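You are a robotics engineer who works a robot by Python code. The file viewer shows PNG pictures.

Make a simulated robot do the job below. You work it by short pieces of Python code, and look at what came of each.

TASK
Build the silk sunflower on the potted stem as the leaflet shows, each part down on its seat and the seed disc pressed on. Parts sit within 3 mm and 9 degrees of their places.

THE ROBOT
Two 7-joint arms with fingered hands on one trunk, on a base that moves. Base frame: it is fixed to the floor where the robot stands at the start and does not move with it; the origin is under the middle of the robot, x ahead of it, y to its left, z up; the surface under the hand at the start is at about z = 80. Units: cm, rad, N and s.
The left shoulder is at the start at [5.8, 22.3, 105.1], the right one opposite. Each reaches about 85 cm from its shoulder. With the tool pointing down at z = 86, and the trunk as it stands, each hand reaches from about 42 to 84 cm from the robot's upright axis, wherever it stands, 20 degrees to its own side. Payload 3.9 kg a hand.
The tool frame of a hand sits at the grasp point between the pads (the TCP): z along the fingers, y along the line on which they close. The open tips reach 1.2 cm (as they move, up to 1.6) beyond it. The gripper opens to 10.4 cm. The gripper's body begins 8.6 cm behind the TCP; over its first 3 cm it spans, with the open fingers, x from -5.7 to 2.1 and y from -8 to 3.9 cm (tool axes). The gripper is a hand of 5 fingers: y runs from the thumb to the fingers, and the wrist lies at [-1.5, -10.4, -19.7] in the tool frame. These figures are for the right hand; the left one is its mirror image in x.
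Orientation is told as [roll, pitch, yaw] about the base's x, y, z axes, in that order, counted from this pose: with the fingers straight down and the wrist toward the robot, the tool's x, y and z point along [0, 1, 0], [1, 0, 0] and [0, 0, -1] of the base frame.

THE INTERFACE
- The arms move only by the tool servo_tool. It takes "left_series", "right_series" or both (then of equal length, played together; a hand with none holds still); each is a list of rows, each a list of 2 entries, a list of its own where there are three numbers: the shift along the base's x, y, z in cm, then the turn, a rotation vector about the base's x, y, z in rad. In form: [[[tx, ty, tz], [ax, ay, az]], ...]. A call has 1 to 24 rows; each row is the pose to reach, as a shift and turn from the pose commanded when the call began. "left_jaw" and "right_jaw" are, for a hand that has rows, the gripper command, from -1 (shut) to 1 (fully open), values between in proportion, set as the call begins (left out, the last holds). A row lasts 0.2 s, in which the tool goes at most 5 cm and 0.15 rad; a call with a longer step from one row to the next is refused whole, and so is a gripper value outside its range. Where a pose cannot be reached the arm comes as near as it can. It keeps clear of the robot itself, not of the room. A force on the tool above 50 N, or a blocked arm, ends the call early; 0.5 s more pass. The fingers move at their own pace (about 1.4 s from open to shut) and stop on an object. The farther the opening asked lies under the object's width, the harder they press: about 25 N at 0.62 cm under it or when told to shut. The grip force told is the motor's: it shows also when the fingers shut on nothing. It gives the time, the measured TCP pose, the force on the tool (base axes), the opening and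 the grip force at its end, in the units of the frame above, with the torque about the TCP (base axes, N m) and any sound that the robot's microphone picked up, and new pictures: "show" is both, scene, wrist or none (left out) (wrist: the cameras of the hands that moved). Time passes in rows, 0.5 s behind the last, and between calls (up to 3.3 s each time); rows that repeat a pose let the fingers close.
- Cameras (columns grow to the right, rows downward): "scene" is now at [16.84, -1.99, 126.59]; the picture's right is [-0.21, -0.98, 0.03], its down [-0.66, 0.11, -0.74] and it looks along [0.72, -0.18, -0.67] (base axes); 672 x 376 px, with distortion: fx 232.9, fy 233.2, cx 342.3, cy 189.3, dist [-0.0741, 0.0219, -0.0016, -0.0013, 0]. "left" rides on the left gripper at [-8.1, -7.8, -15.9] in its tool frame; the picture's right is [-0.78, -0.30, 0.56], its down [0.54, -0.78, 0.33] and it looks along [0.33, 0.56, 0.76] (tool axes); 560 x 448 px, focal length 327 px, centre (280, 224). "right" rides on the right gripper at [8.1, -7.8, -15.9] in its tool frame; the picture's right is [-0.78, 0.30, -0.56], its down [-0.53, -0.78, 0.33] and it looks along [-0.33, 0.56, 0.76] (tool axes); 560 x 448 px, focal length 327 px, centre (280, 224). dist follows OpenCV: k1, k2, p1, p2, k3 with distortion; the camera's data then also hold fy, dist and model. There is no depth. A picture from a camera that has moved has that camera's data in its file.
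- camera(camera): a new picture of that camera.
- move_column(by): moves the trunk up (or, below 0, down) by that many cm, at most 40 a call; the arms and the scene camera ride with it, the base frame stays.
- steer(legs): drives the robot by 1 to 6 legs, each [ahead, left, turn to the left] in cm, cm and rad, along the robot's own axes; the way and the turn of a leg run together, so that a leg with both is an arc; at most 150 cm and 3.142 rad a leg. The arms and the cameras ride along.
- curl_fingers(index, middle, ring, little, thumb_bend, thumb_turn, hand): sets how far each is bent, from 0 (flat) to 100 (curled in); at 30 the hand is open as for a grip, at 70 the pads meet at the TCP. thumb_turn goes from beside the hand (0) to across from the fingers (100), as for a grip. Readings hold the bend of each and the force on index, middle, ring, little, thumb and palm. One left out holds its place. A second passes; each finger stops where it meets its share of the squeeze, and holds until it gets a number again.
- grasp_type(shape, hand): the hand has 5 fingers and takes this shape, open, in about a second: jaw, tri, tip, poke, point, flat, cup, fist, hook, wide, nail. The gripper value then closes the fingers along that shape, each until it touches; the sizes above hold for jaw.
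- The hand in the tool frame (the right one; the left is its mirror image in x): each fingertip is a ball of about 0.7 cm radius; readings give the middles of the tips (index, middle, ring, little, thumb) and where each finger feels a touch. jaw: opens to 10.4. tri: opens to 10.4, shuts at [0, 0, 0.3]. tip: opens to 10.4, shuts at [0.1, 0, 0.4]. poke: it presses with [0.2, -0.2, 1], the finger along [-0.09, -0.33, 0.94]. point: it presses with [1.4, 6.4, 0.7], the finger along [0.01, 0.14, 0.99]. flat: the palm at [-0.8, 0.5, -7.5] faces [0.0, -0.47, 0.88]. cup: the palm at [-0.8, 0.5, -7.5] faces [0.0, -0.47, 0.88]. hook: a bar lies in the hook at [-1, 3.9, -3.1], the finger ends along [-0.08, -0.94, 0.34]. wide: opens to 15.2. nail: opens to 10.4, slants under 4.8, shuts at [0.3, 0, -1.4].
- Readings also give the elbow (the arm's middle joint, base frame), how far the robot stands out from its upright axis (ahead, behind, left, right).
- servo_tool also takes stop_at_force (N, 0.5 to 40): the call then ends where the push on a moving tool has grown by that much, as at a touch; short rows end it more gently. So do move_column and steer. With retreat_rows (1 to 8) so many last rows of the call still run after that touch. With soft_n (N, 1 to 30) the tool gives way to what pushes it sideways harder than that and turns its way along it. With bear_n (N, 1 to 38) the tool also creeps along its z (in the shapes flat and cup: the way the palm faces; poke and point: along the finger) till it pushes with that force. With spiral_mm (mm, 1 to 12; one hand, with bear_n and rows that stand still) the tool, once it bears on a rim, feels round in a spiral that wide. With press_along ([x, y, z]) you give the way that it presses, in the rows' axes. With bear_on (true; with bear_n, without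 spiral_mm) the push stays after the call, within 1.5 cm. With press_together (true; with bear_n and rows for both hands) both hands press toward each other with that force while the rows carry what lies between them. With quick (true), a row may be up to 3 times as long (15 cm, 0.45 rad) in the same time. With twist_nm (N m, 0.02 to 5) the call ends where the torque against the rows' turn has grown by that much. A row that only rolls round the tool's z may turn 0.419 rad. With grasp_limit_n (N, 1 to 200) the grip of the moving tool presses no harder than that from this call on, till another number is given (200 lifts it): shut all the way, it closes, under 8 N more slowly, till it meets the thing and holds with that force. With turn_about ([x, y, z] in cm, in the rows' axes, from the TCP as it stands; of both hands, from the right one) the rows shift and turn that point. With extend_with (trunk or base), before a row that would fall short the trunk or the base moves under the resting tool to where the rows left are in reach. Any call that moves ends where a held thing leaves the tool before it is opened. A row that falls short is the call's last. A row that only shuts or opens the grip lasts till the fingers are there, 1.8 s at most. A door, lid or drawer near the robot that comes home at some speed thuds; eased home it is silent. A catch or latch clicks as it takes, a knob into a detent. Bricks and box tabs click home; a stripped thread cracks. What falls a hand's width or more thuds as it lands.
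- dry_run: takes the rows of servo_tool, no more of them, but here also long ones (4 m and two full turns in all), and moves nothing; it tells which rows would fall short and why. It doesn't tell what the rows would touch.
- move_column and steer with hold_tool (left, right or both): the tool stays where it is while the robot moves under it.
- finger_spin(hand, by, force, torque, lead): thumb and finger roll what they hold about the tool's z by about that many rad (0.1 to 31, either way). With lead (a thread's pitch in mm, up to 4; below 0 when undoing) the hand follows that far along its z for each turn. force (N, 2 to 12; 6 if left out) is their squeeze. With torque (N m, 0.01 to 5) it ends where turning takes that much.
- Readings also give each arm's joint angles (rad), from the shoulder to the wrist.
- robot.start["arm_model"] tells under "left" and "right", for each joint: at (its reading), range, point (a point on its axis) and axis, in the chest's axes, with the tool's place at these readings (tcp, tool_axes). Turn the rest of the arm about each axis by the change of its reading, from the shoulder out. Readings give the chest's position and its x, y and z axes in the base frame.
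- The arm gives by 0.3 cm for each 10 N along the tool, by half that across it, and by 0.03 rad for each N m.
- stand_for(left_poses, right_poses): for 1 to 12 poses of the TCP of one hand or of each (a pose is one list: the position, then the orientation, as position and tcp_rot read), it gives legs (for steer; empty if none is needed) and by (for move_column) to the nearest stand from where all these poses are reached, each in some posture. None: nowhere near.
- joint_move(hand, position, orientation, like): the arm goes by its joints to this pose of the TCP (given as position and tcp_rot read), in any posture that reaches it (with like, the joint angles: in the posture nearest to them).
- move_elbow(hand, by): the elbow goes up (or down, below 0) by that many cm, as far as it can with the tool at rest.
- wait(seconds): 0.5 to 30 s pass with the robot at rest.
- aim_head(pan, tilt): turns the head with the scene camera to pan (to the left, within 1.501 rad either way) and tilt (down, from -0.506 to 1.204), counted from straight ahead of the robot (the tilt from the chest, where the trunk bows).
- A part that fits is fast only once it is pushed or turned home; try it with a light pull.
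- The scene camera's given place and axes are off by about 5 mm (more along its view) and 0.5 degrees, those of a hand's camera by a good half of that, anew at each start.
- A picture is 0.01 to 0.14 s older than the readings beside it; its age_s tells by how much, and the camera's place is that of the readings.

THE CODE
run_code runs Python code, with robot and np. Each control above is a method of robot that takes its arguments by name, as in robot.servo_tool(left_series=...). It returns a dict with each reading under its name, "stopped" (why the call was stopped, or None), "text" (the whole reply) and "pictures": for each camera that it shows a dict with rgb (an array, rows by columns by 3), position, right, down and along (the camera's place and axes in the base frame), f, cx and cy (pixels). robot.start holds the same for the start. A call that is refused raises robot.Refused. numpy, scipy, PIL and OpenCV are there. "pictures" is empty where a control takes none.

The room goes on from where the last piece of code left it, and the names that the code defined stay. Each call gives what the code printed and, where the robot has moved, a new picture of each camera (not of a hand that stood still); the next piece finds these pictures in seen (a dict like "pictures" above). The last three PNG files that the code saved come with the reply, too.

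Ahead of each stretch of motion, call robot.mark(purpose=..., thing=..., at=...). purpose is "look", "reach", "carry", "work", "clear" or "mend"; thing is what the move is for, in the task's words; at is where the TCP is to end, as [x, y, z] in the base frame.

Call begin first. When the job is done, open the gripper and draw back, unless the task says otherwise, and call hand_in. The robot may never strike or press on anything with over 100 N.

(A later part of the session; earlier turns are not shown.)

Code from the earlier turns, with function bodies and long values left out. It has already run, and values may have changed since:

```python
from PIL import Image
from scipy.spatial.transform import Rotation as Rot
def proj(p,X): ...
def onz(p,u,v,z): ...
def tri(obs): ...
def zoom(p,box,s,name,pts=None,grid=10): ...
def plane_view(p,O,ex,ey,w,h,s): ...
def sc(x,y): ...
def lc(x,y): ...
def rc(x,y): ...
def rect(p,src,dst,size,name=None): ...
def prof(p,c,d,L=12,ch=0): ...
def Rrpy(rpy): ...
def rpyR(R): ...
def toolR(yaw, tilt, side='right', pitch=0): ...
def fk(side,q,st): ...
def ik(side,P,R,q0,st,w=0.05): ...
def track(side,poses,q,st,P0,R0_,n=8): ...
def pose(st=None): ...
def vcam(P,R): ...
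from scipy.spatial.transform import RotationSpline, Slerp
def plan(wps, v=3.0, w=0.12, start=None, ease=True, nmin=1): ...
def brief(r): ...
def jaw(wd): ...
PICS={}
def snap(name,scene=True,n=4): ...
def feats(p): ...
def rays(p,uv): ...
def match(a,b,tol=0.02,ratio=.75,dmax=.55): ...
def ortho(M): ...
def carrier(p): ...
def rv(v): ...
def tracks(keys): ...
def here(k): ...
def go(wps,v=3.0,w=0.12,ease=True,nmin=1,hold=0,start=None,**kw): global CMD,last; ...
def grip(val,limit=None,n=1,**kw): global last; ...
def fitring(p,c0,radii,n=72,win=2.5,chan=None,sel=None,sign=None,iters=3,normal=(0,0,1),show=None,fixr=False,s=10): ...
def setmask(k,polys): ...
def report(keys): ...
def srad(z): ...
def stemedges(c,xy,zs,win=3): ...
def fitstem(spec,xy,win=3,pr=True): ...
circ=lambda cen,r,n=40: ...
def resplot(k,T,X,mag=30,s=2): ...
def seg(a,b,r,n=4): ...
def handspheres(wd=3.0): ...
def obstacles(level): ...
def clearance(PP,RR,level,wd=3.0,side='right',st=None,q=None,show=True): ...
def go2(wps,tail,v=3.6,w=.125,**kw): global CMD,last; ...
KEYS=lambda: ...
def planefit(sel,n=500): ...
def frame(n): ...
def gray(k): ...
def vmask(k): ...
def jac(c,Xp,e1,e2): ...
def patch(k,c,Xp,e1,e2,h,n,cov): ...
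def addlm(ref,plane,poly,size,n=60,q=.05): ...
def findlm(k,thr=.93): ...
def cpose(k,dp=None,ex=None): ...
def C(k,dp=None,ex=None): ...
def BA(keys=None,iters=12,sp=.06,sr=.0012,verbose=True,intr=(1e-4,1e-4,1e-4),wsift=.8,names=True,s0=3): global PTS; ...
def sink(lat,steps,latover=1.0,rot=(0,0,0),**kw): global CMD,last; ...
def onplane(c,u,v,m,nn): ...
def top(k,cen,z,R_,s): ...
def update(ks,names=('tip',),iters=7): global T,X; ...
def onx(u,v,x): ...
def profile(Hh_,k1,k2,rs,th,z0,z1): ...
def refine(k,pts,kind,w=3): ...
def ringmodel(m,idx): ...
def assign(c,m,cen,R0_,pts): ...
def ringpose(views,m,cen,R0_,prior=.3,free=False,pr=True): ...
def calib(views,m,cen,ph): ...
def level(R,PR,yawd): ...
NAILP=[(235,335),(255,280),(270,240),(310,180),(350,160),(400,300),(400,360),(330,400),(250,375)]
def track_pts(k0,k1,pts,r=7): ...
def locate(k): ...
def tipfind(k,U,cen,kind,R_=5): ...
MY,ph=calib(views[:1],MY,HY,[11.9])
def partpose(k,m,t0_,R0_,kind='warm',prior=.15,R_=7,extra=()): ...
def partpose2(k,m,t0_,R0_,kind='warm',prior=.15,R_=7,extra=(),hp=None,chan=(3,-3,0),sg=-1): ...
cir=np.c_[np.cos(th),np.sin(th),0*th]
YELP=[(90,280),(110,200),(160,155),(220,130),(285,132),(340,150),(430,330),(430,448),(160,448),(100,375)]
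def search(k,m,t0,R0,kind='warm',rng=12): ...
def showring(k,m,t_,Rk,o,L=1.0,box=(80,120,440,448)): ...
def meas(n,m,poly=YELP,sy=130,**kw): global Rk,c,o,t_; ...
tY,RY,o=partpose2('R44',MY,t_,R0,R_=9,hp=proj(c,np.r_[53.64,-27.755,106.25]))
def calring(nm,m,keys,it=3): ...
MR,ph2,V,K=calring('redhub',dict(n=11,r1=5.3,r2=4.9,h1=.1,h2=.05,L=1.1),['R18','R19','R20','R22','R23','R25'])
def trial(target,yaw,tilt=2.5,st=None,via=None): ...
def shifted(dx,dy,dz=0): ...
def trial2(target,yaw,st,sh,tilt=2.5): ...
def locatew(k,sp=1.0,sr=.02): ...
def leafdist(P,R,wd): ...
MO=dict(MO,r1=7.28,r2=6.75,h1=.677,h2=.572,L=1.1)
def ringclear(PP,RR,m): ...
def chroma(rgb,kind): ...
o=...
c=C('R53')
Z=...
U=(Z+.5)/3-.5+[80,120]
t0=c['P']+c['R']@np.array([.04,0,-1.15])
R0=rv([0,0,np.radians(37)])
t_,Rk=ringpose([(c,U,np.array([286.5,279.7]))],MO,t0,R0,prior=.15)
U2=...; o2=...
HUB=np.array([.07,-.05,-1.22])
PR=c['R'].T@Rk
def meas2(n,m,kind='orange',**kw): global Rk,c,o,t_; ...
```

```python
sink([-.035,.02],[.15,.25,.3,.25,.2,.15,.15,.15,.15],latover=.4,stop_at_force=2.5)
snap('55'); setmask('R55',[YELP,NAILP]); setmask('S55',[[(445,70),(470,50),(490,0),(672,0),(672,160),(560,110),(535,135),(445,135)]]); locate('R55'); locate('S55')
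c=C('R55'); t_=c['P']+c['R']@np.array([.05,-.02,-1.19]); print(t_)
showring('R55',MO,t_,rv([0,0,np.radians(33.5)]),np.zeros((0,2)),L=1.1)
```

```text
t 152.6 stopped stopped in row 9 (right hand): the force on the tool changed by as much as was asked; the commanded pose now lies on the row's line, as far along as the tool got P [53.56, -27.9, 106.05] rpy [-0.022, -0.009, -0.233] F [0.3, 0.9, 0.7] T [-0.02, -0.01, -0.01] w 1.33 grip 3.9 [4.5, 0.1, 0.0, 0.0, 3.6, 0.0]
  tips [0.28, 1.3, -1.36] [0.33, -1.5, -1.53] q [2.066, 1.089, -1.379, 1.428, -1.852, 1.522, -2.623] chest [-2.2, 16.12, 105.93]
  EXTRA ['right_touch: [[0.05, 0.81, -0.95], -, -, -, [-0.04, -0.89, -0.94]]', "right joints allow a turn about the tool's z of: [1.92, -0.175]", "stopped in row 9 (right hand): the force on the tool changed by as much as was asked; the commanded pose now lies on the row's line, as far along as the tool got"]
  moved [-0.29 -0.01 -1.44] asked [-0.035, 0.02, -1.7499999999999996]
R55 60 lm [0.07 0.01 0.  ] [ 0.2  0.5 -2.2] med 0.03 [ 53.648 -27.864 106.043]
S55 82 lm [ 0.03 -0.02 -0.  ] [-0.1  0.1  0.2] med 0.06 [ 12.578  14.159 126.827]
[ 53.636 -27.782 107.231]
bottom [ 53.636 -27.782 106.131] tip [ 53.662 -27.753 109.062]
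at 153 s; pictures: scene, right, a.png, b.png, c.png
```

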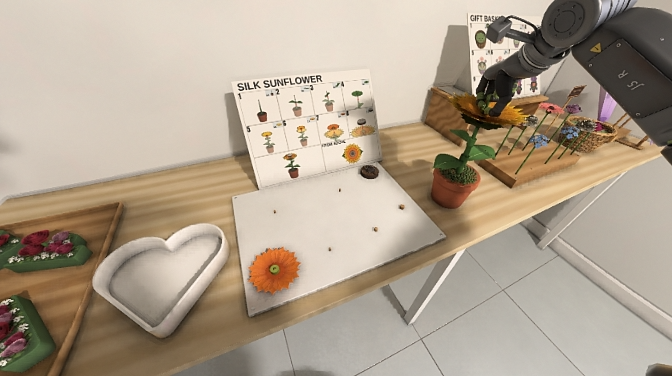

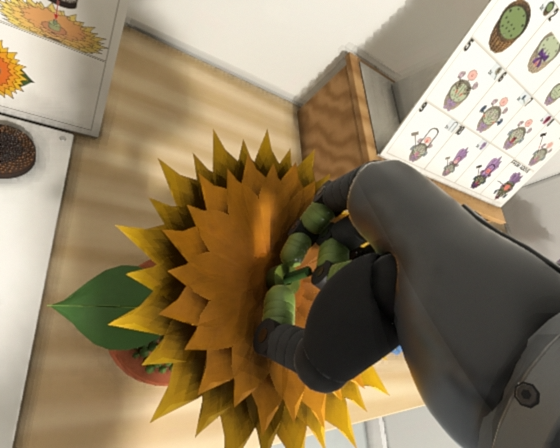

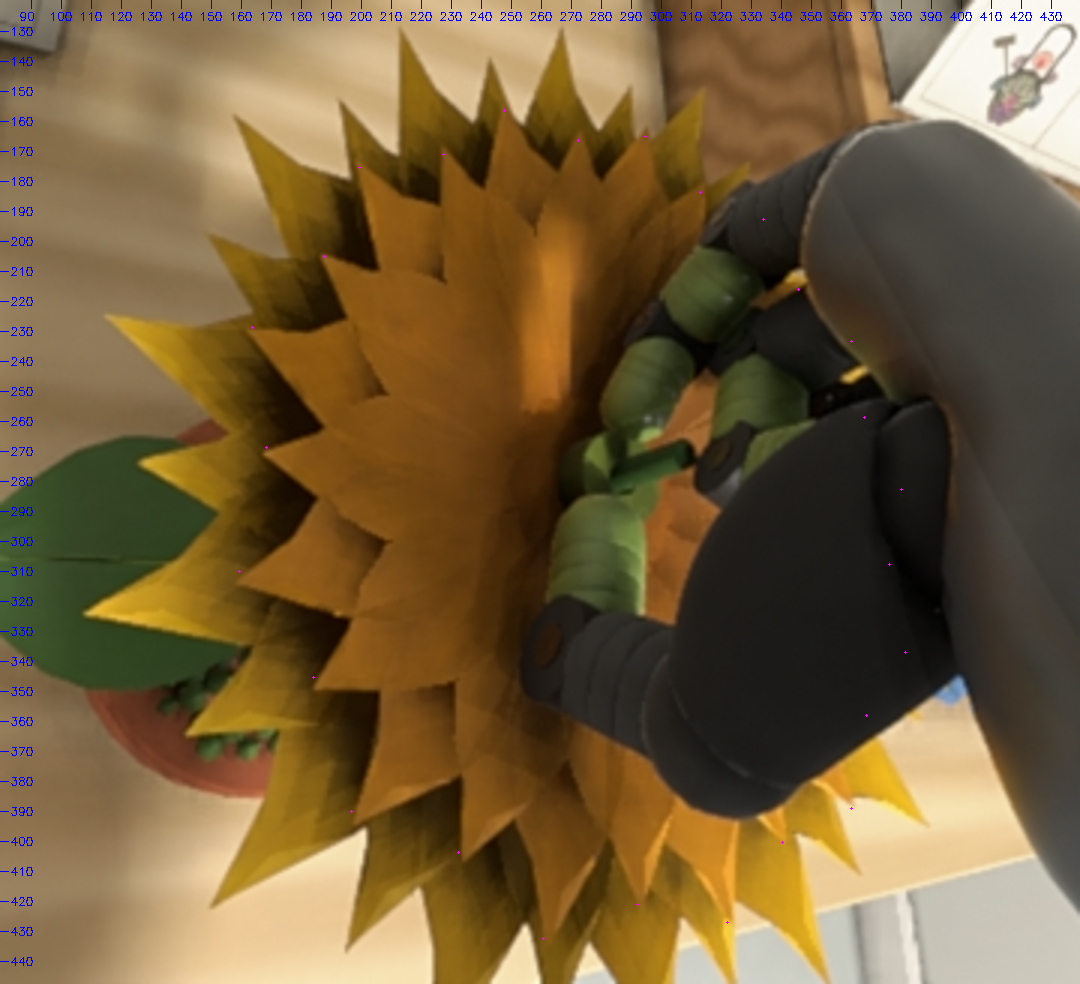

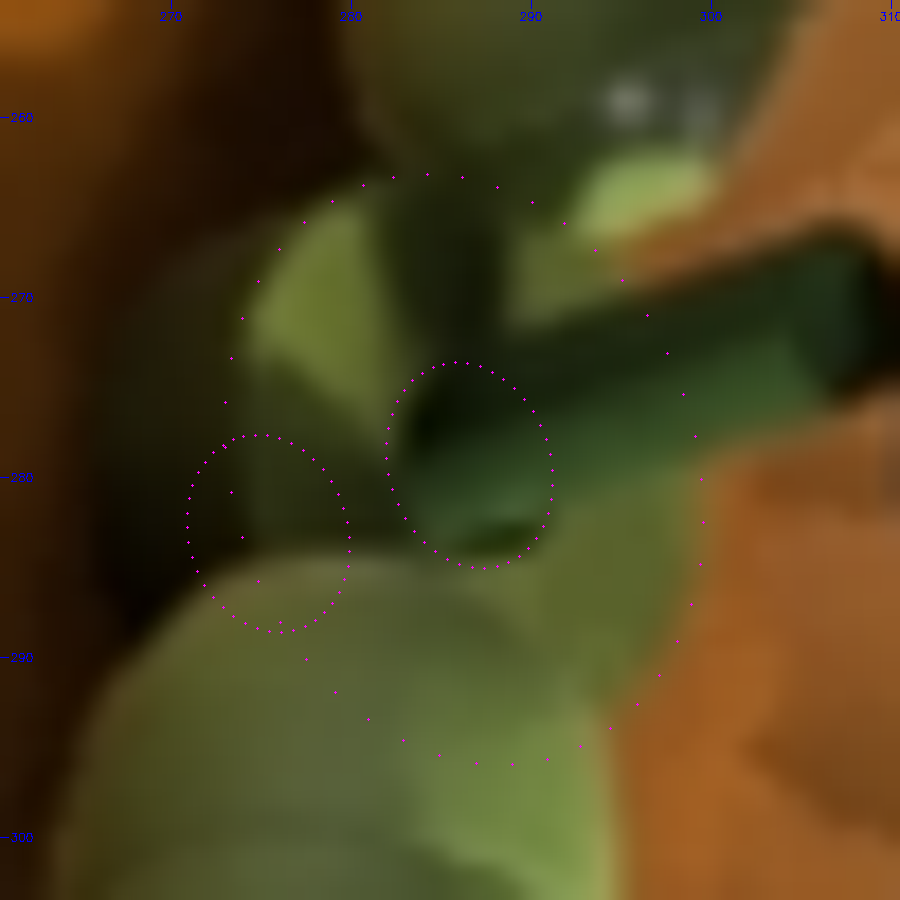

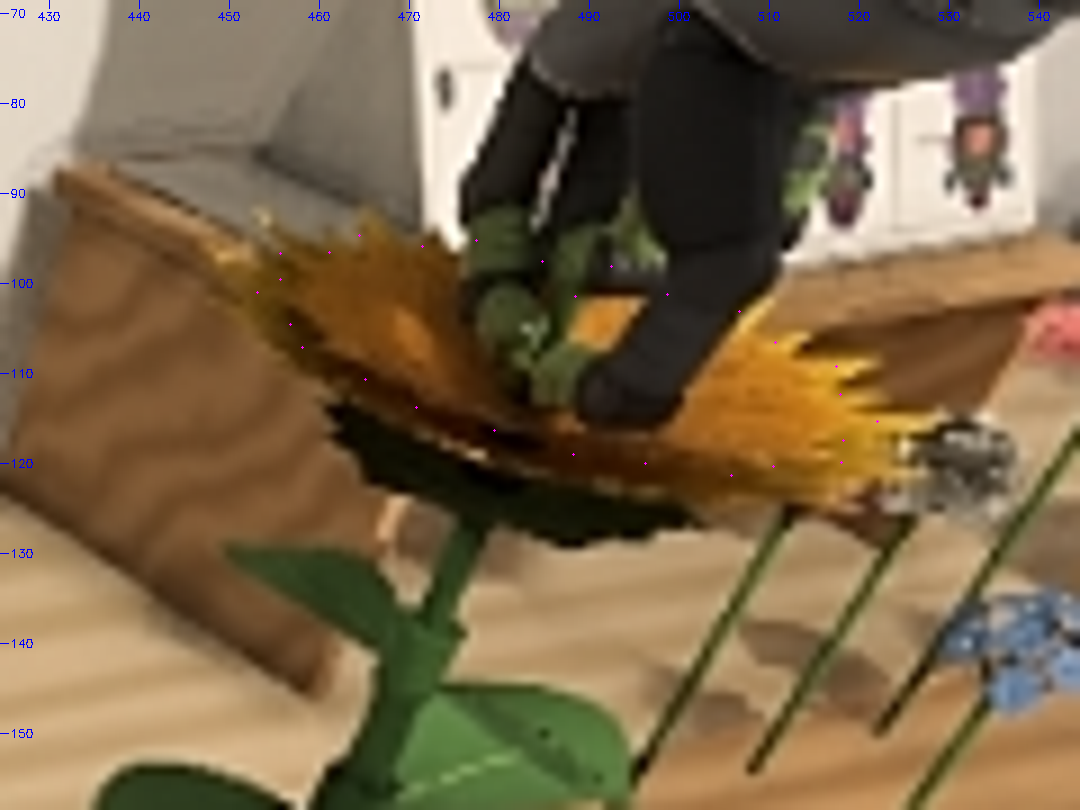

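```python
CMD=here('R55')
robot.mark(purpose='clear',thing='orange petal ring',at=[53.7,-28,110.6])
rows=[[[0,0,z],[0,0,0]] for z in (.03,.1,.2,.3)]+[[[0,-.12*min(1,(z-.3)/1.5),z],[0,0,0]] for z in (.7,1.5,2.7,3.9,4.6)]
last=robot.servo_tool(right_series=rows,right_jaw=jaw(2.6),stop_at_force=6); brief(last)
SM=[(445,70),(470,50),(490,0),(672,0),(672,160),(560,110),(535,135),(445,135)]
snap('56'); setmask('R56',[YELP,NAILP]); setmask('S56',[SM])
locate('R56'); locate('S56'); CMD=here('R56')
c=C('R56'); t_=np.r_[53.65,-27.755,107.25]
showring('R56',MO,t_,rv([0,0,np.radians(33.5)]),np.zeros((0,2)),L=1.1,box=(60,140,420,448))
```

```text
t 156.4 stopped None P [53.59, -27.98, 110.75] rpy [-0.022, -0.009, -0.233] F [-0.3, -0.2, 1.2] T [0.0, -0.06, 0.02] w 2.65 grip 0.0 [0.1, 0.0, 0.1, 0.0, 0.0, 0.0]
  tips [0.24, 2.07, -1.33] [0.22, -2.13, -1.49] q [2.145, 1.018, -1.351, 1.312, -1.847, 1.607, -2.686] chest [-2.2, 16.11, 105.93]
  EXTRA ["right joints allow a turn about the tool's z of: [1.745, -0.175]"]
R56 65 lm [ 0.02  0.01 -0.  ] [-0.8  0.6 -0.8] med 0.03 [ 53.628 -28.001 110.722]
S56 78 lm [ 0.02 -0.02 -0.01] [-0. -0. -0.] med 0.06 [ 12.574  14.16  126.82 ]
bottom [ 53.65  -27.755 106.15 ] tip [ 53.662 -27.753 109.062]
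at 156 s; pictures: scene, right, a.png, b.png, c.png
```

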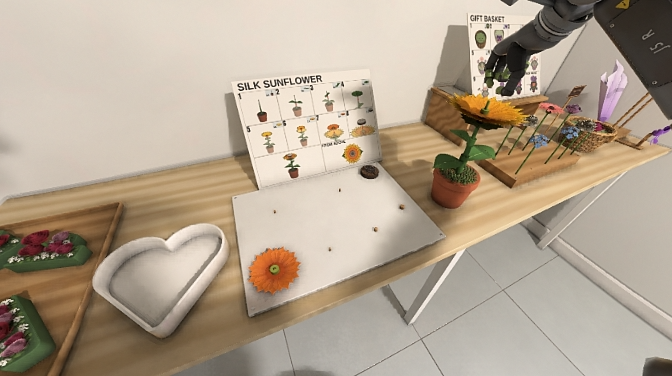

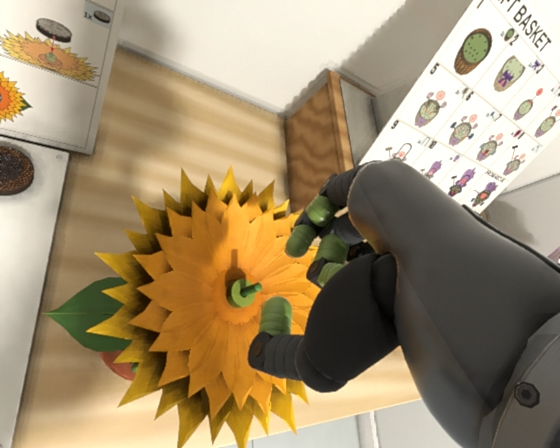

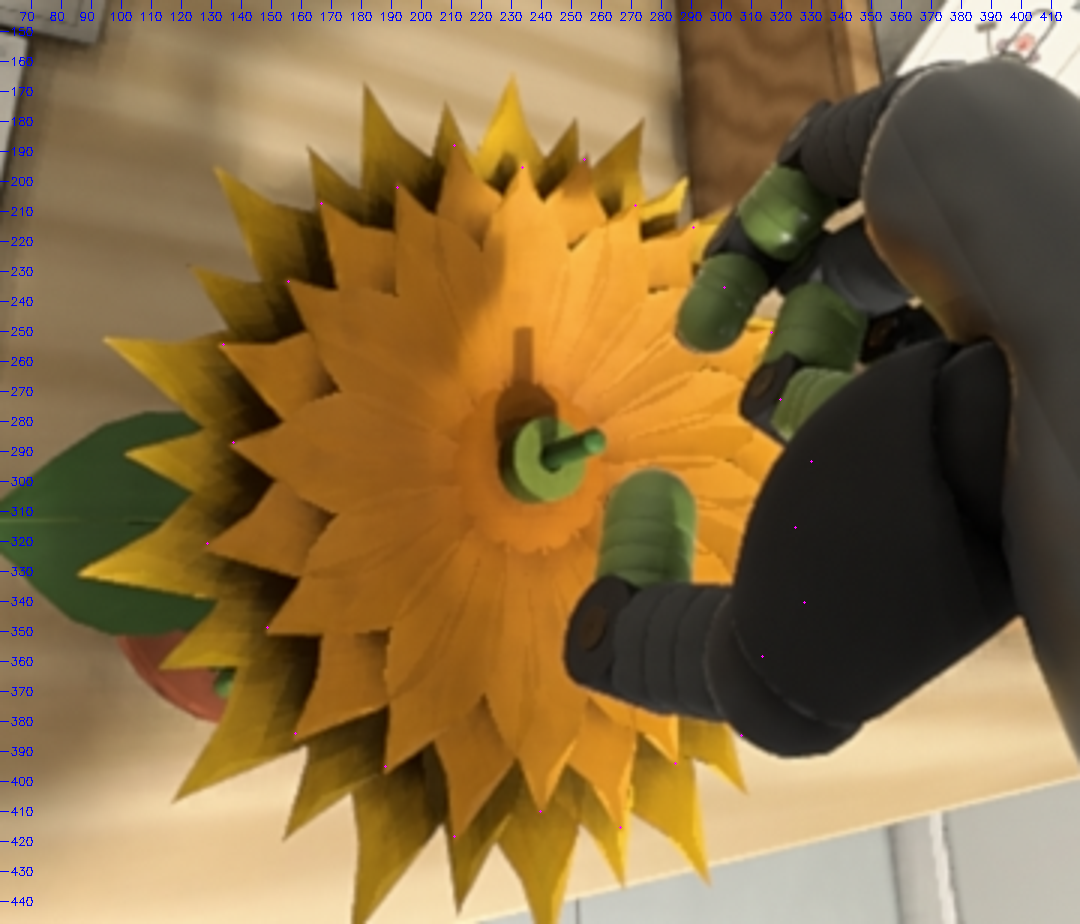

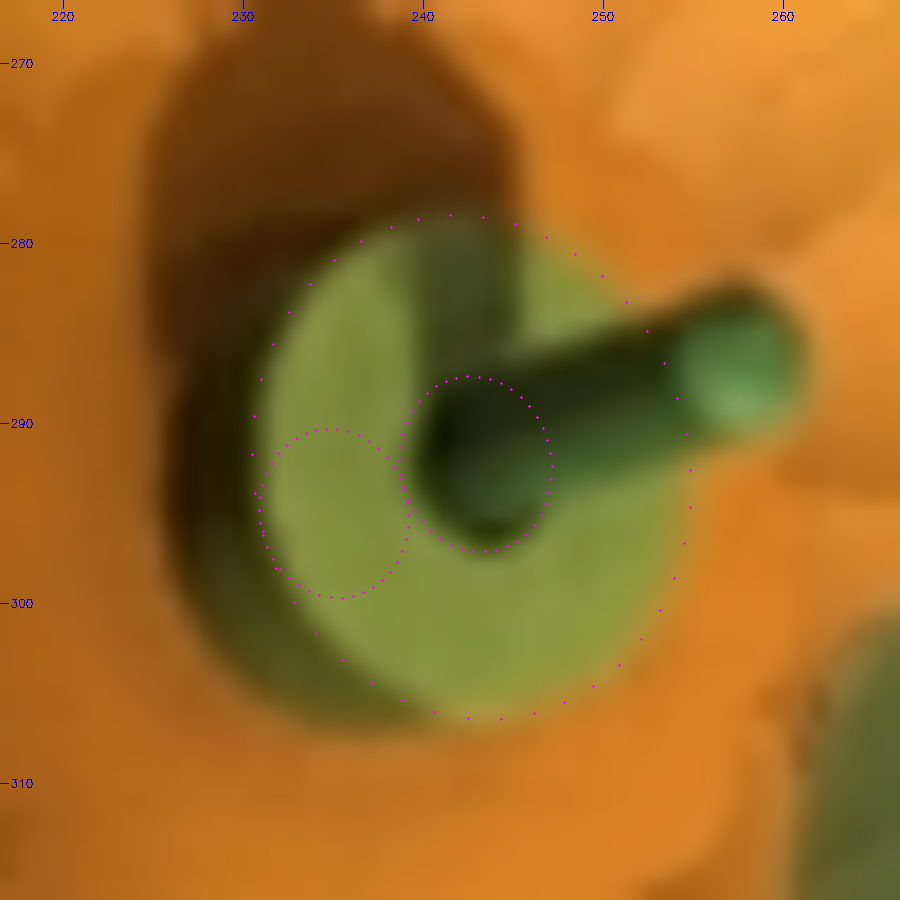

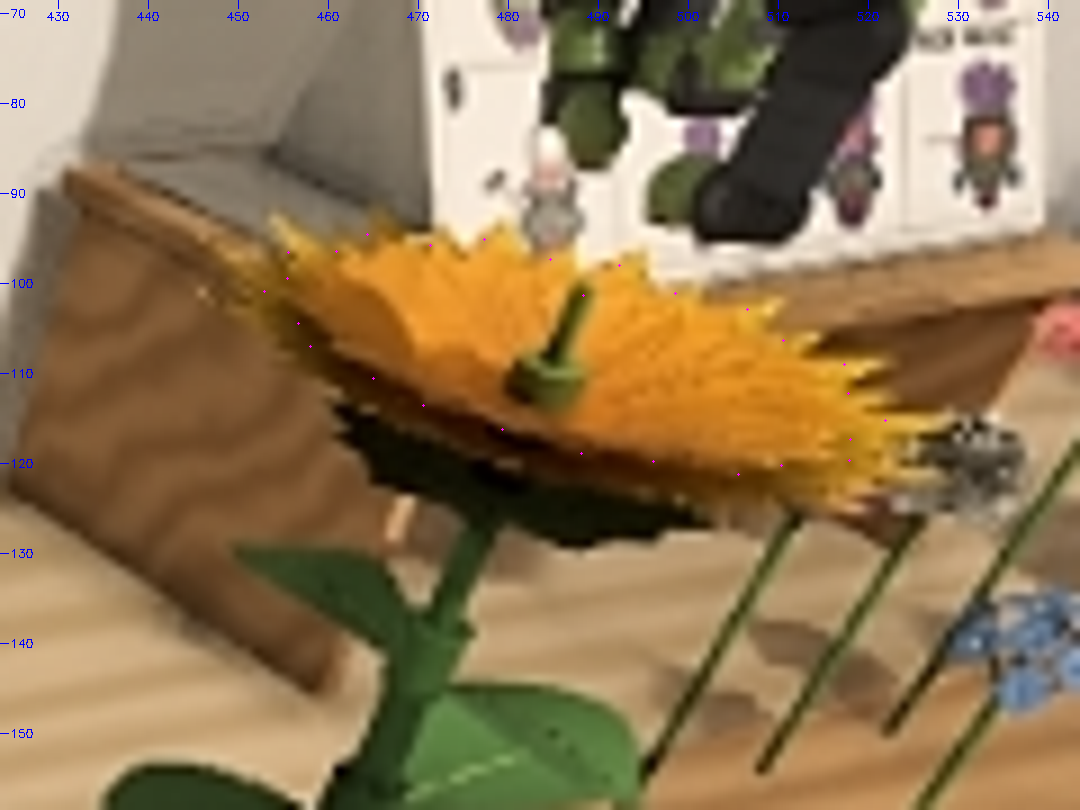

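```python
tOr,ROr=np.r_[53.65,-27.755,107.27],rv([0,0,np.radians(33.5)])
HR=PTS['redhub'].copy()
Ro=toolR(-21,2.5); PC=np.array([.10,-.08,-1.35]); Pp=HR-Ro@PC; print('pinch',Pp)
sl=Slerp([0,1],Rot.from_matrix([CMD[1],Ro]))
wp=[(CMD[0]+[-.6,3,1.5],sl(.05).as_matrix()),(np.array([49,-10,111.5]),sl(.3).as_matrix()),(np.array([41,14,100]),sl(.8).as_matrix()),(np.array([38.9,21.0,92]),Ro),(Pp+[0,0,6.0],Ro)]
rows,PP,RR=plan(wp,4.3,.125,start=CMD); print(len(rows))
q=clearance(PP,RR,4,wd=2.6)
q=clearance([Pp+[0,0,3],Pp],[Ro,Ro],4,wd=1.8,q=q)
r=robot.dry_run(right_series=rows+[[(np.array(rows[-1][0])-[0,0,6]).tolist(),rows[-1][1]]]); print(r['text'])
```

```text
pinch [38.7   21.593 80.743]
18
[ 53.2 -26.  112. ] [ -1.  -1. -14.] hand 2.0 arm 13.7 ik 0.0 [ 2.16  0.98 -1.35  1.32 -1.85  1.64 -2.64] el [ 19. -32. 114.]
[ 52.7 -23.5 112.2] [ -1.  -0. -14.] hand 3.5 arm 14.0 ik 0.0 [ 2.17  0.97 -1.35  1.39 -1.84  1.67 -2.56] el [ 20. -32. 114.]
[ 51.9 -20.5 112.1] [ -1.  -0. -14.] hand 2.5 arm 14.3 ik 0.0 [ 2.17  0.95 -1.35  1.47 -1.84  1.7  -2.46] el [ 20. -32. 114.]
[ 51.  -17.1 112. ] [ -1.  -0. -15.] hand 2.6 arm 14.6 ik 0.0 [ 2.17  0.93 -1.34  1.54 -1.83  1.73 -2.35] el [ 21. -31. 115.]
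[ 50.  -13.5 111.8] [ -0.  -0. -15.] hand 4.5 arm 15.0 ik 0.0 [ 2.18  0.89 -1.34  1.62 -1.82  1.76 -2.24] el [ 21. -30. 115.]
[ 49.   -9.9 111.5] [ -0.  -0. -16.] hand 7.7 arm 15.3 ik 0.0 [ 2.18  0.84 -1.34  1.68 -1.8   1.79 -2.12] el [ 22. -29. 116.]
[ 47.8  -6.2 110.9] [  0.  -0. -16.] hand 9.6 arm 14.5 ik 0.0 [ 2.18  0.78 -1.34  1.74 -1.79  1.82 -1.99] el [ 24. -28. 116.]
[ 46.6  -2.4 109.7] [  0.  -0. -17.] hand 12.0 arm 13.5 ik 0.0 [ 2.17  0.72 -1.35  1.8  -1.78  1.85 -1.86] el [ 25. -26. 117.]
[ 45.3   1.4 108. ] [  1.  -0. -17.] hand 15.0 arm 12.4 ik 0.0 [ 2.16  0.64 -1.36  1.86 -1.77  1.86 -1.72] el [ 26. -24. 117.]
[ 44.    5.1 106.1] [  1.  -0. -18.] hand 18.2 arm 11.5 ik 0.0 [ 2.14  0.56 -1.37  1.9  -1.78  1.87 -1.58] el [ 28. -22. 117.]
[ 42.8   8.6 103.9] [  1.  -0. -19.] hand 21.7 arm 10.8 ik 0.0 [ 2.11  0.47 -1.39  1.93 -1.78  1.88 -1.45] el [ 29. -19. 117.]
[ 41.7  11.8 101.7] [  2.  -0. -19.] hand 25.0 arm 10.4 ik 0.0 [ 2.09  0.38 -1.42  1.94 -1.8   1.89 -1.33] el [ 31. -17. 116.]
[40.8 14.7 99.5] [  2.  -0. -20.] hand 28.2 arm 10.5 ik 0.0 [ 2.06  0.3  -1.44  1.94 -1.82  1.89 -1.24] el [ 32. -14. 116.]
[39.9 17.6 97. ] [  2.  -0. -20.] hand 30.8 arm 11.1 ik 0.0 [ 2.03  0.21 -1.48  1.93 -1.85  1.88 -1.15] el [ 33. -11. 115.]
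[39.2 19.9 94.4] [  2.  -0. -21.] hand 32.6 arm 11.8 ik 0.0 [ 1.99  0.13 -1.52  1.91 -1.89  1.87 -1.07] el [ 33.  -8. 114.]
[38.9 21.  91.8] [  2.   0. -21.] hand 33.4 arm 12.0 ik 0.0 [ 1.95  0.09 -1.56  1.91 -1.93  1.86 -1.02] el [ 34.  -7. 112.]
[38.7 21.5 89.2] [  2.   0. -21.] hand 33.7 arm 12.0 ik 0.0 [ 1.9   0.08 -1.61  1.91 -1.97  1.83 -0.99] el [ 34.  -7. 111.]
[38.7 21.6 86.7] [  2.   0. -21.] hand 33.9 arm 11.9 ik 0.0 [ 1.87  0.07 -1.65  1.92 -2.02  1.81 -0.96] el [ 34.  -6. 109.]
[38.7 21.6 83.7] [  2.   0. -21.] hand 34.2 arm 11.9 ik 0.0 [ 1.82  0.06 -1.71  1.91 -2.08  1.78 -0.93] el [ 34.  -6. 108.]
[38.7 21.6 80.7] [  2.   0. -21.] hand 34.7 arm 12.1 ik 0.0 [ 1.77  0.05 -1.76  1.9  -2.13  1.75 -0.91] el [ 34.  -6. 106.]
every row is in reach
right fingertips at the last pose, as now bent (base frame): [[40.7, 21.0, 82.1], [37.9, 20.8, 85.3], [37.0, 19.3, 86.2], [36.5, 18.3, 86.7], [36.8, 22.5, 82.2]]
at 156 s; pictures: scene
```

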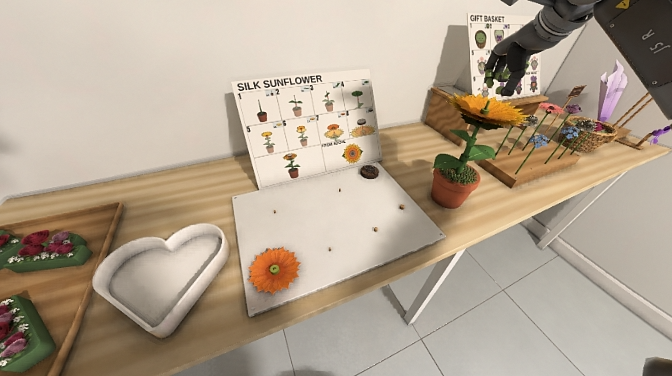

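```python
robot.mark(purpose='reach',thing='red petal ring',at=Pp.round(1).tolist())
go2(wp,[1.5,1.0,.6],v=4.3,w=.125); print('elbow',last['right_elbow'])
snap('57'); setmask('R57',[NAILP]); PICS['S57']['skip']=True
locate('R57'); c=C('R57')
Image.fromarray(PICS['R57']['rgb'].astype(np.uint8)).resize((1120,896),Image.BICUBIC).save('a.png')
u=proj(c,HR).astype(int); zoom(PICS['R57'],(u[0]-25,u[1]-25,u[0]+25,u[1]+25),18,'b.png',pts=np.vstack([proj(c,HR+cir*.92),proj(c,HR+cir*.32)]))
h=fitring(c,HR,[.32],sign=[1],win=3,fixr=True); h=fitring(c,h[0],[.32],sign=[1],win=1.5,fixr=True); print(h,HR)
```

```text
t 161.5 stopped None P [38.72, 21.57, 83.47] rpy [0.041, 0.007, -0.371] F [-0.5, 0.1, 1.0] T [-0.02, -0.01, 0.0] w 2.65 grip 0.1 [0.0, 0.0, 0.0, 0.0, 0.0, 0.0]
  tips [0.24, 2.07, -1.33] [0.22, -2.13, -1.49] q [1.977, 0.031, -1.836, 1.918, -1.951, 1.628, -0.853] chest [-2.09, 16.4, 105.88]
  EXTRA ["right joints allow a turn about the tool's z of: [4.712, -1.571]"]
  cmd [38.7   21.593 83.643] [ 0.044  0.    -0.367]
elbow [33.48, -5.08, 112.44]
R57 9 lm [ 0.01 -0.02  0.02] [0.6 0.2 0.8] med 0.05 [38.792 21.579 83.547]
(array([38.658, 21.529, 82.096]), array([0.32]), np.float64(0.012949112216296355), array([264.415, 290.643])) [38.64  21.66  82.096]
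at 162 s; pictures: scene, right, a.png, b.png
```

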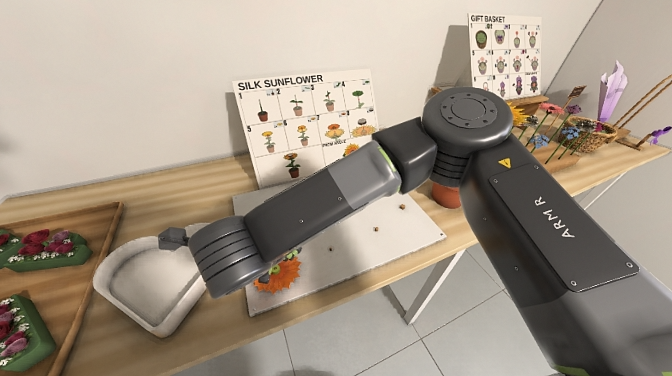

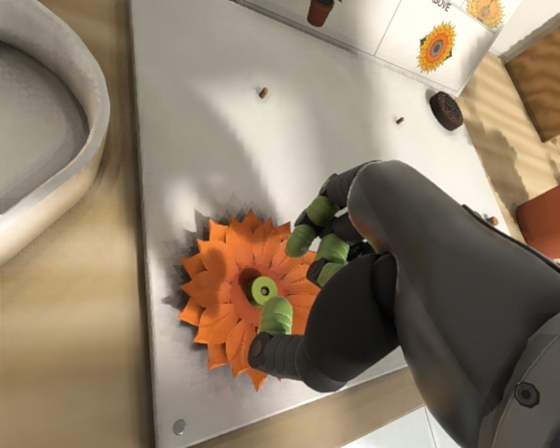

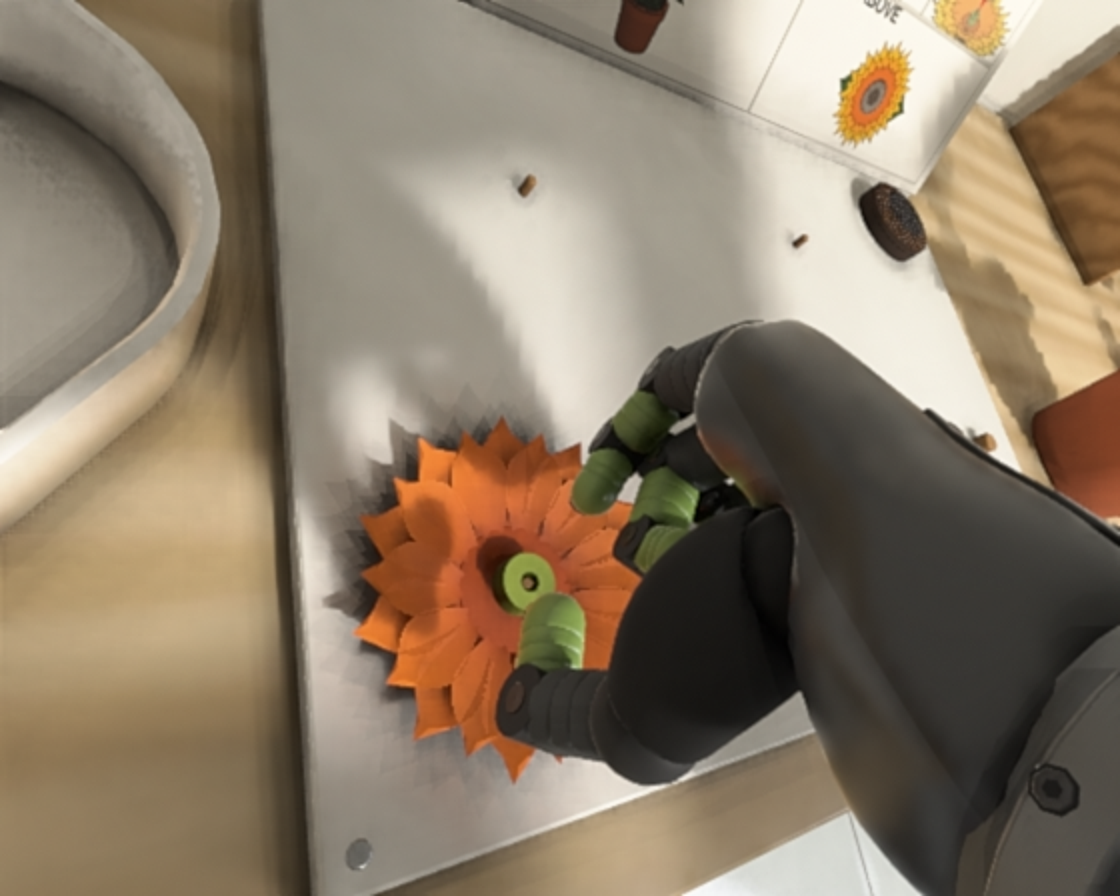

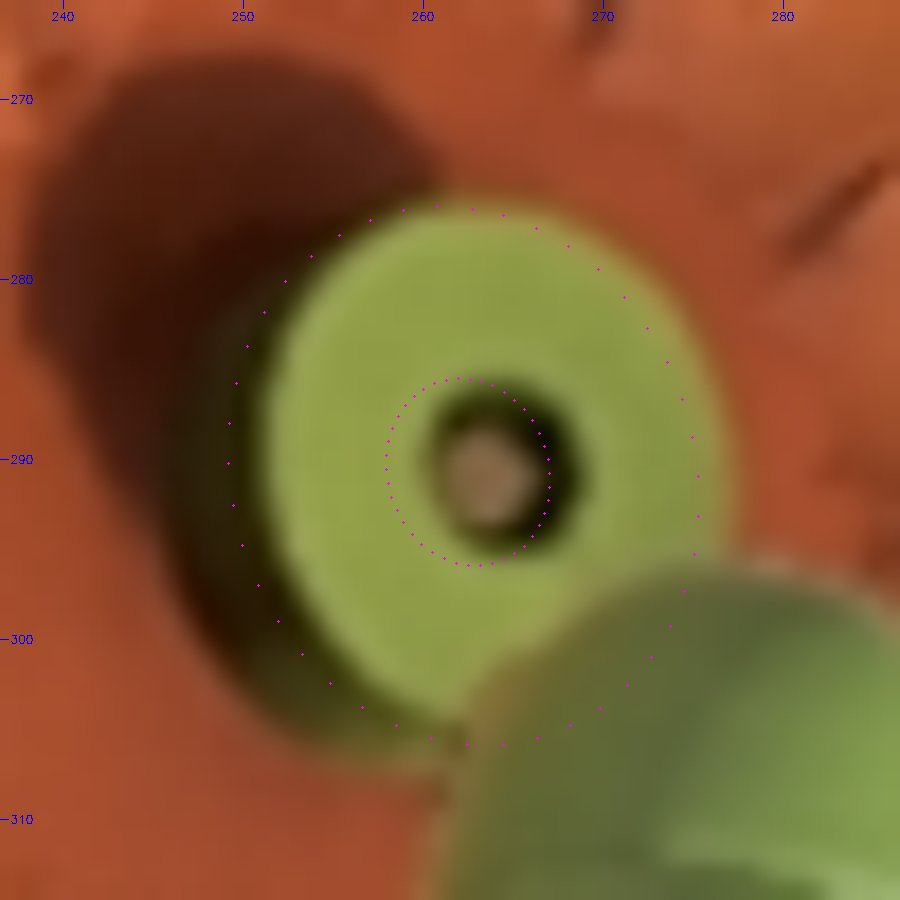

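```python
HRc=onz(c,h[3][0],h[3][1],82.15); print(HRc)
o=tipfind('R57',proj(c,HRc+ringmodel(MR,np.arange(22))@rv([0,0,np.radians(11.9)]).T),proj(c,HRc),'warm',6); print(len(o))
MR,ph=calib([(c,o,HRc)],MR,HRc,[11.9])
d=HRc-c['R']@PC-c['P']; print(d)
CMD=here('R57')
sink(d[:2],[.3,.45,.5,.45,.35,.25,.2,.15,.15,.15,.15,.15],latover=1.2,right_jaw=jaw(1.8),stop_at_force=2.5)
snap('58',scene=False); setmask('R58',[NAILP]); locate('R58'); c=C('R58')
h=fitring(c,HRc,[.32],sign=[1],win=3,fixr=True); h=fitring(c,h[0],[.32],sign=[1],win=1.5,fixr=True)
print('hub in tool',c['R'].T@(h[0]-c['P']))
u=proj(c,HRc).astype(int); zoom(PICS['R58'],(u[0]-45,u[1]-45,u[0]+45,u[1]+45),10,'b.png',pts=np.vstack([proj(c,h[0]+cir*.92),proj(c,h[0]+cir*.32)]))
```

```text
[38.644 21.559 82.15 ]
12
[ 5.51   5.165 -0.004 -0.052 11.987] rms 0.4932600097655157
[-0.098 -0.086 -2.751]
t 164.4 stopped stopped in row 12 (right hand): the force on the tool changed by as much as was asked; the commanded pose now lies on the row's line, as far along as the tool got P [38.45, 21.6, 80.91] rpy [0.041, 0.005, -0.371] F [-0.1, -0.2, 0.7] T [-0.01, -0.04, 0.01] w 1.82 grip 0.1 [1.9, 0.1, 0.1, 0.0, 0.2, 0.1]
  tips [0.4, 1.58, -1.28] [0.22, -1.73, -1.44] q [1.932, 0.017, -1.885, 1.916, -2.004, 1.607, -0.819] chest [-2.1, 16.4, 105.88]
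  EXTRA ['right_touch: [[-0.2, 3.44, -1.79], -, -, -, -]', "right joints allow a turn about the tool's z of: [4.363, -1.571]", "stopped in row 12 (right hand): the force on the tool changed by as much as was asked; the commanded pose now lies on the row's line, as far along as the tool got"]
  moved [-0.27  0.03 -2.56] asked [-0.09833505419972965, -0.08643042527294753, -3.2499999999999996]
R58 4 lm [-0.   -0.   -0.01] [2.4 0.7 0.3] med 0.05 [38.54  21.529 80.894]
hub in tool [ 0.122  0.007 -1.252]
at 164 s; pictures: scene, right, b.png
```

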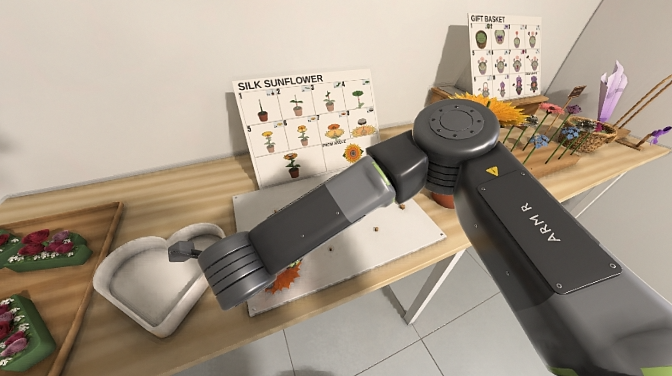

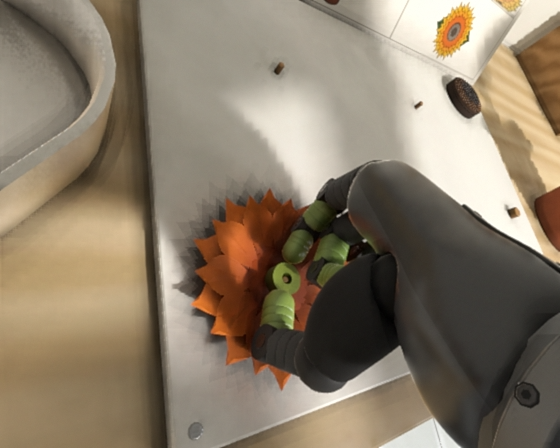

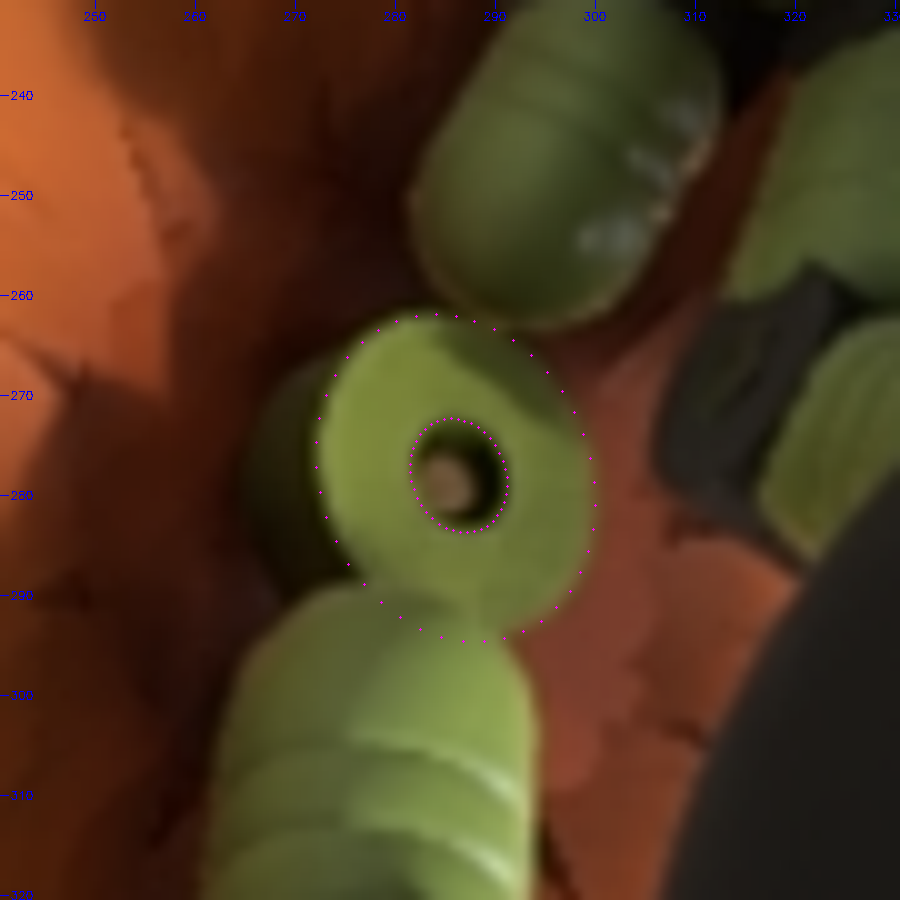

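```python
grip(-1,6,n=3,bear_n=3)
snap('59',scene=False); setmask('R59',[NAILP]); locate('R59'); c=C('R59')
h=fitring(c,HRc,[.32],sign=[1],win=3,fixr=True); h=fitring(c,h[0],[.32],sign=[1],win=1.5,fixr=True)
print('hub in tool',c['R'].T@(h[0]-c['P']))
t_,Rk,o=partpose2('R59',MR,h[0],rv([0,0,np.radians(11.9)]),R_=7,chan=(.3,.5,.2),sg=1); showring('R59',MR,t_,Rk,o,L=1.1)
```

```text
t 165.9 stopped None P [38.39, 21.49, 80.85] rpy [0.041, 0.003, -0.371] F [0.3, -0.2, 3.9] T [-0.05, -0.05, 0.03] w 1.15 grip 6.4 [8.0, 0.1, 0.1, 0.1, 5.8, 0.1]
  tips [0.26, 1.36, -1.31] [0.26, -1.55, -1.54] q [1.932, 0.019, -1.887, 1.92, -2.005, 1.607, -0.815] chest [-2.12, 16.39, 105.88]
  EXTRA ['left_mean force: [-0.13, -0.13, -0.45]', 'right_mean force: [0.77, 0.16, 3.4]', 'right_touch: [[0.13, 0.85, -0.92], -, -, -, [0.37, -0.85, -1.22]]', "right joints allow a turn about the tool's z of: [4.363, -1.571]"]
R59 4 lm [0.01 0.   0.  ] [0.5 0.1 1.3] med 0.07 [38.474 21.483 80.858]
hub in tool [ 0.202 -0.024 -1.284]
top [38.494 21.646 82.179] axis [ 0.009 -0.003  1.   ] phase 10.8 rms 0.24 sd [0.013 0.018 0.032 0.007 0.006 0.003]
  tips 11 hole px [285.488 277.74 ] in tool [ 0.215 -0.045 -1.313] axis in tool [ 0.043  0.006 -0.999]
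bottom [38.484 21.649 81.079] tip [ 53.662 -27.753 109.062]
at 166 s; pictures: scene, right, a.png, b.png
```

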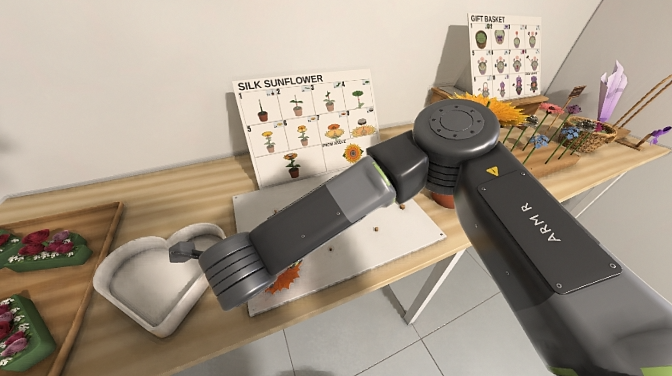

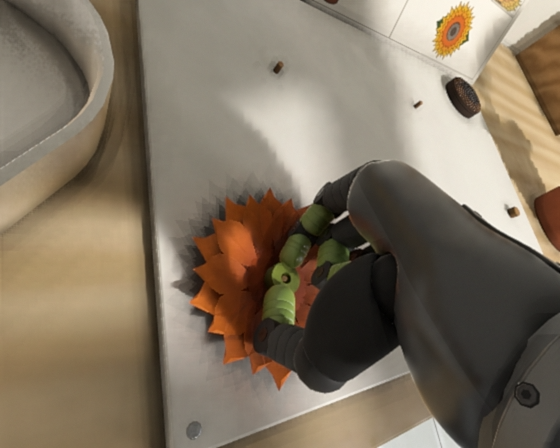

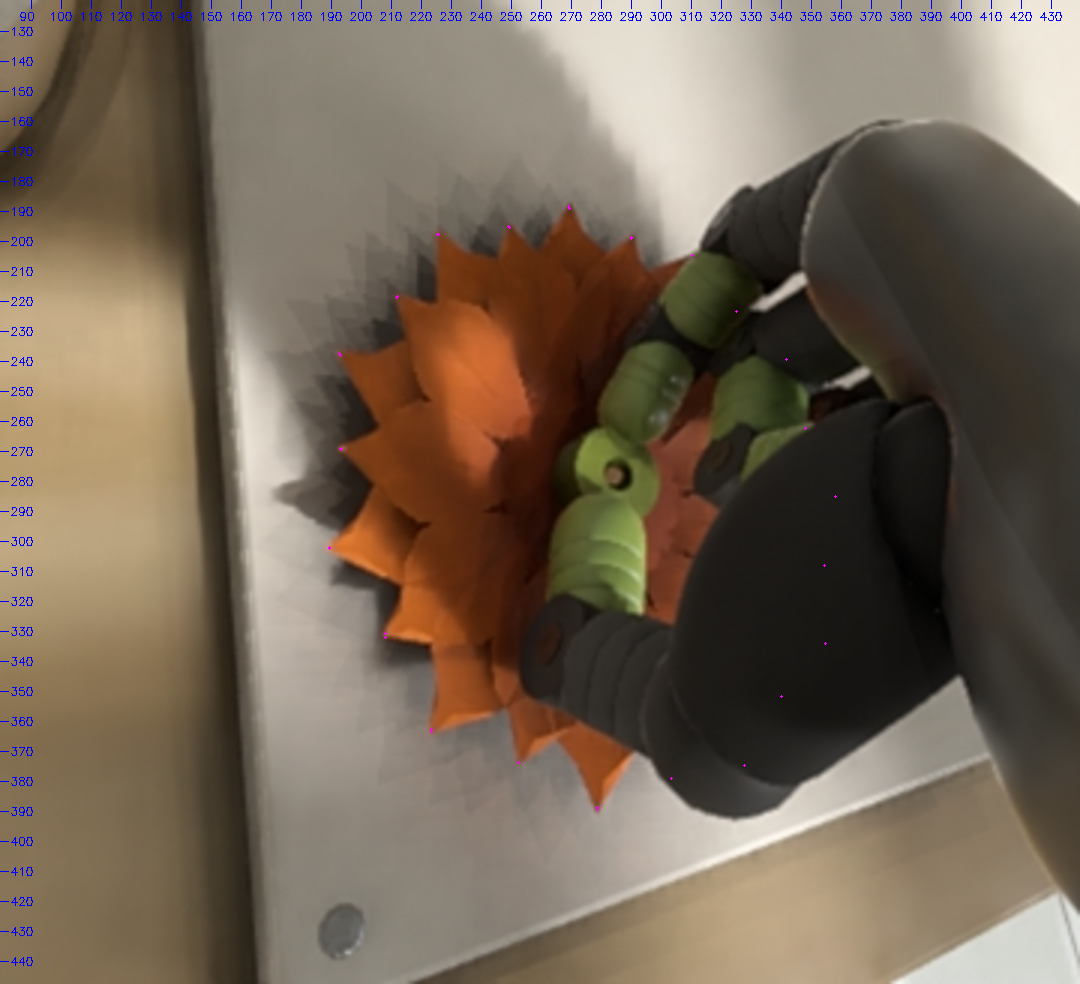

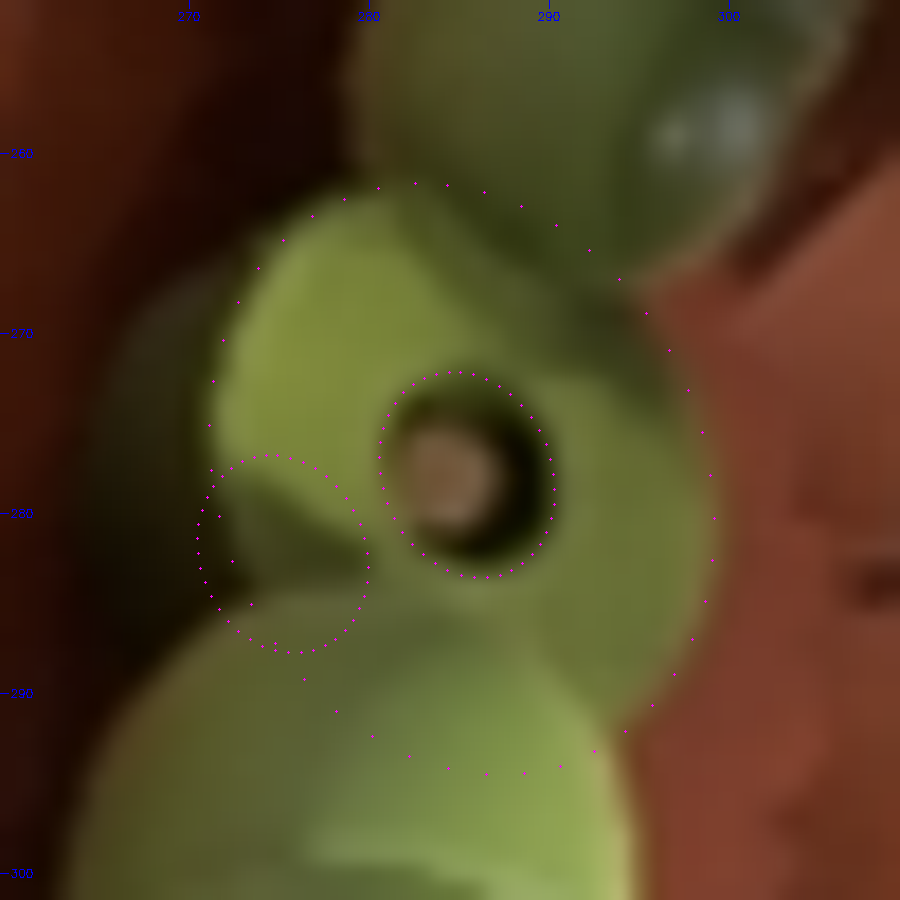

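```python
HUB=c['R'].T@(t_-c['P']); PR=c['R'].T@Rk; CMD=here('R59')
robot.mark(purpose='carry',thing='red petal ring',at=[53.7,-27.7,107.1])
rows=[[[.04,0,z],[0,0,0]] for z in (.15,.4,.8,1.4,2.2,3.0)]
last=robot.servo_tool(right_series=rows); brief(last)
snap('60',scene=False); setmask('R60',[NAILP]); locate('R60'); c=C('R60'); CMD=here('R60')
t0=c['P']+c['R']@HUB; R0=search('R60',MR,t0,c['R']@PR)
t_,Rk,o=partpose2('R60',MR,t0,R0,R_=9,chan=(.3,.5,.2),sg=1); showring('R60',MR,t_,Rk,o,L=1.1)
```

```text
t 167.5 stopped None P [38.5, 21.58, 83.72] rpy [0.041, 0.005, -0.371] F [0.0, -0.7, 0.5] T [0.04, 0.0, -0.03] w 1.11 grip 5.9 [5.6, 0.0, 0.0, 0.0, 5.3, 0.1]
  tips [0.26, 1.36, -1.31] [0.26, -1.55, -1.54] q [1.981, 0.033, -1.831, 1.929, -1.946, 1.634, -0.848] chest [-2.1, 16.4, 105.88]
  EXTRA ['right_touch: [[0.07, 0.81, -0.8], -, -, -, [0.27, -1.02, -1.19]]', "right joints allow a turn about the tool's z of: [4.712, -1.571]"]
R60 9 lm [ 0.01 -0.05  0.06] [ 1.  -0.   0.8] med 0.05 [38.569 21.479 83.705]
search (np.float64(10.612114751843809), np.float64(-3.0))
top [38.596 21.599 84.905] axis [ 0.002 -0.011  1.   ] phase 8.5 rms 0.32 sd [0.013 0.017 0.029 0.007 0.006 0.003]
  tips 12 hole px [284.94  278.027] in tool [ 0.173 -0.024 -1.193] axis in tool [ 0.033  0.    -0.999]
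bottom [38.594 21.611 83.805] tip [ 53.662 -27.753 109.062]
at 167 s; pictures: scene, right, a.png, b.png
```

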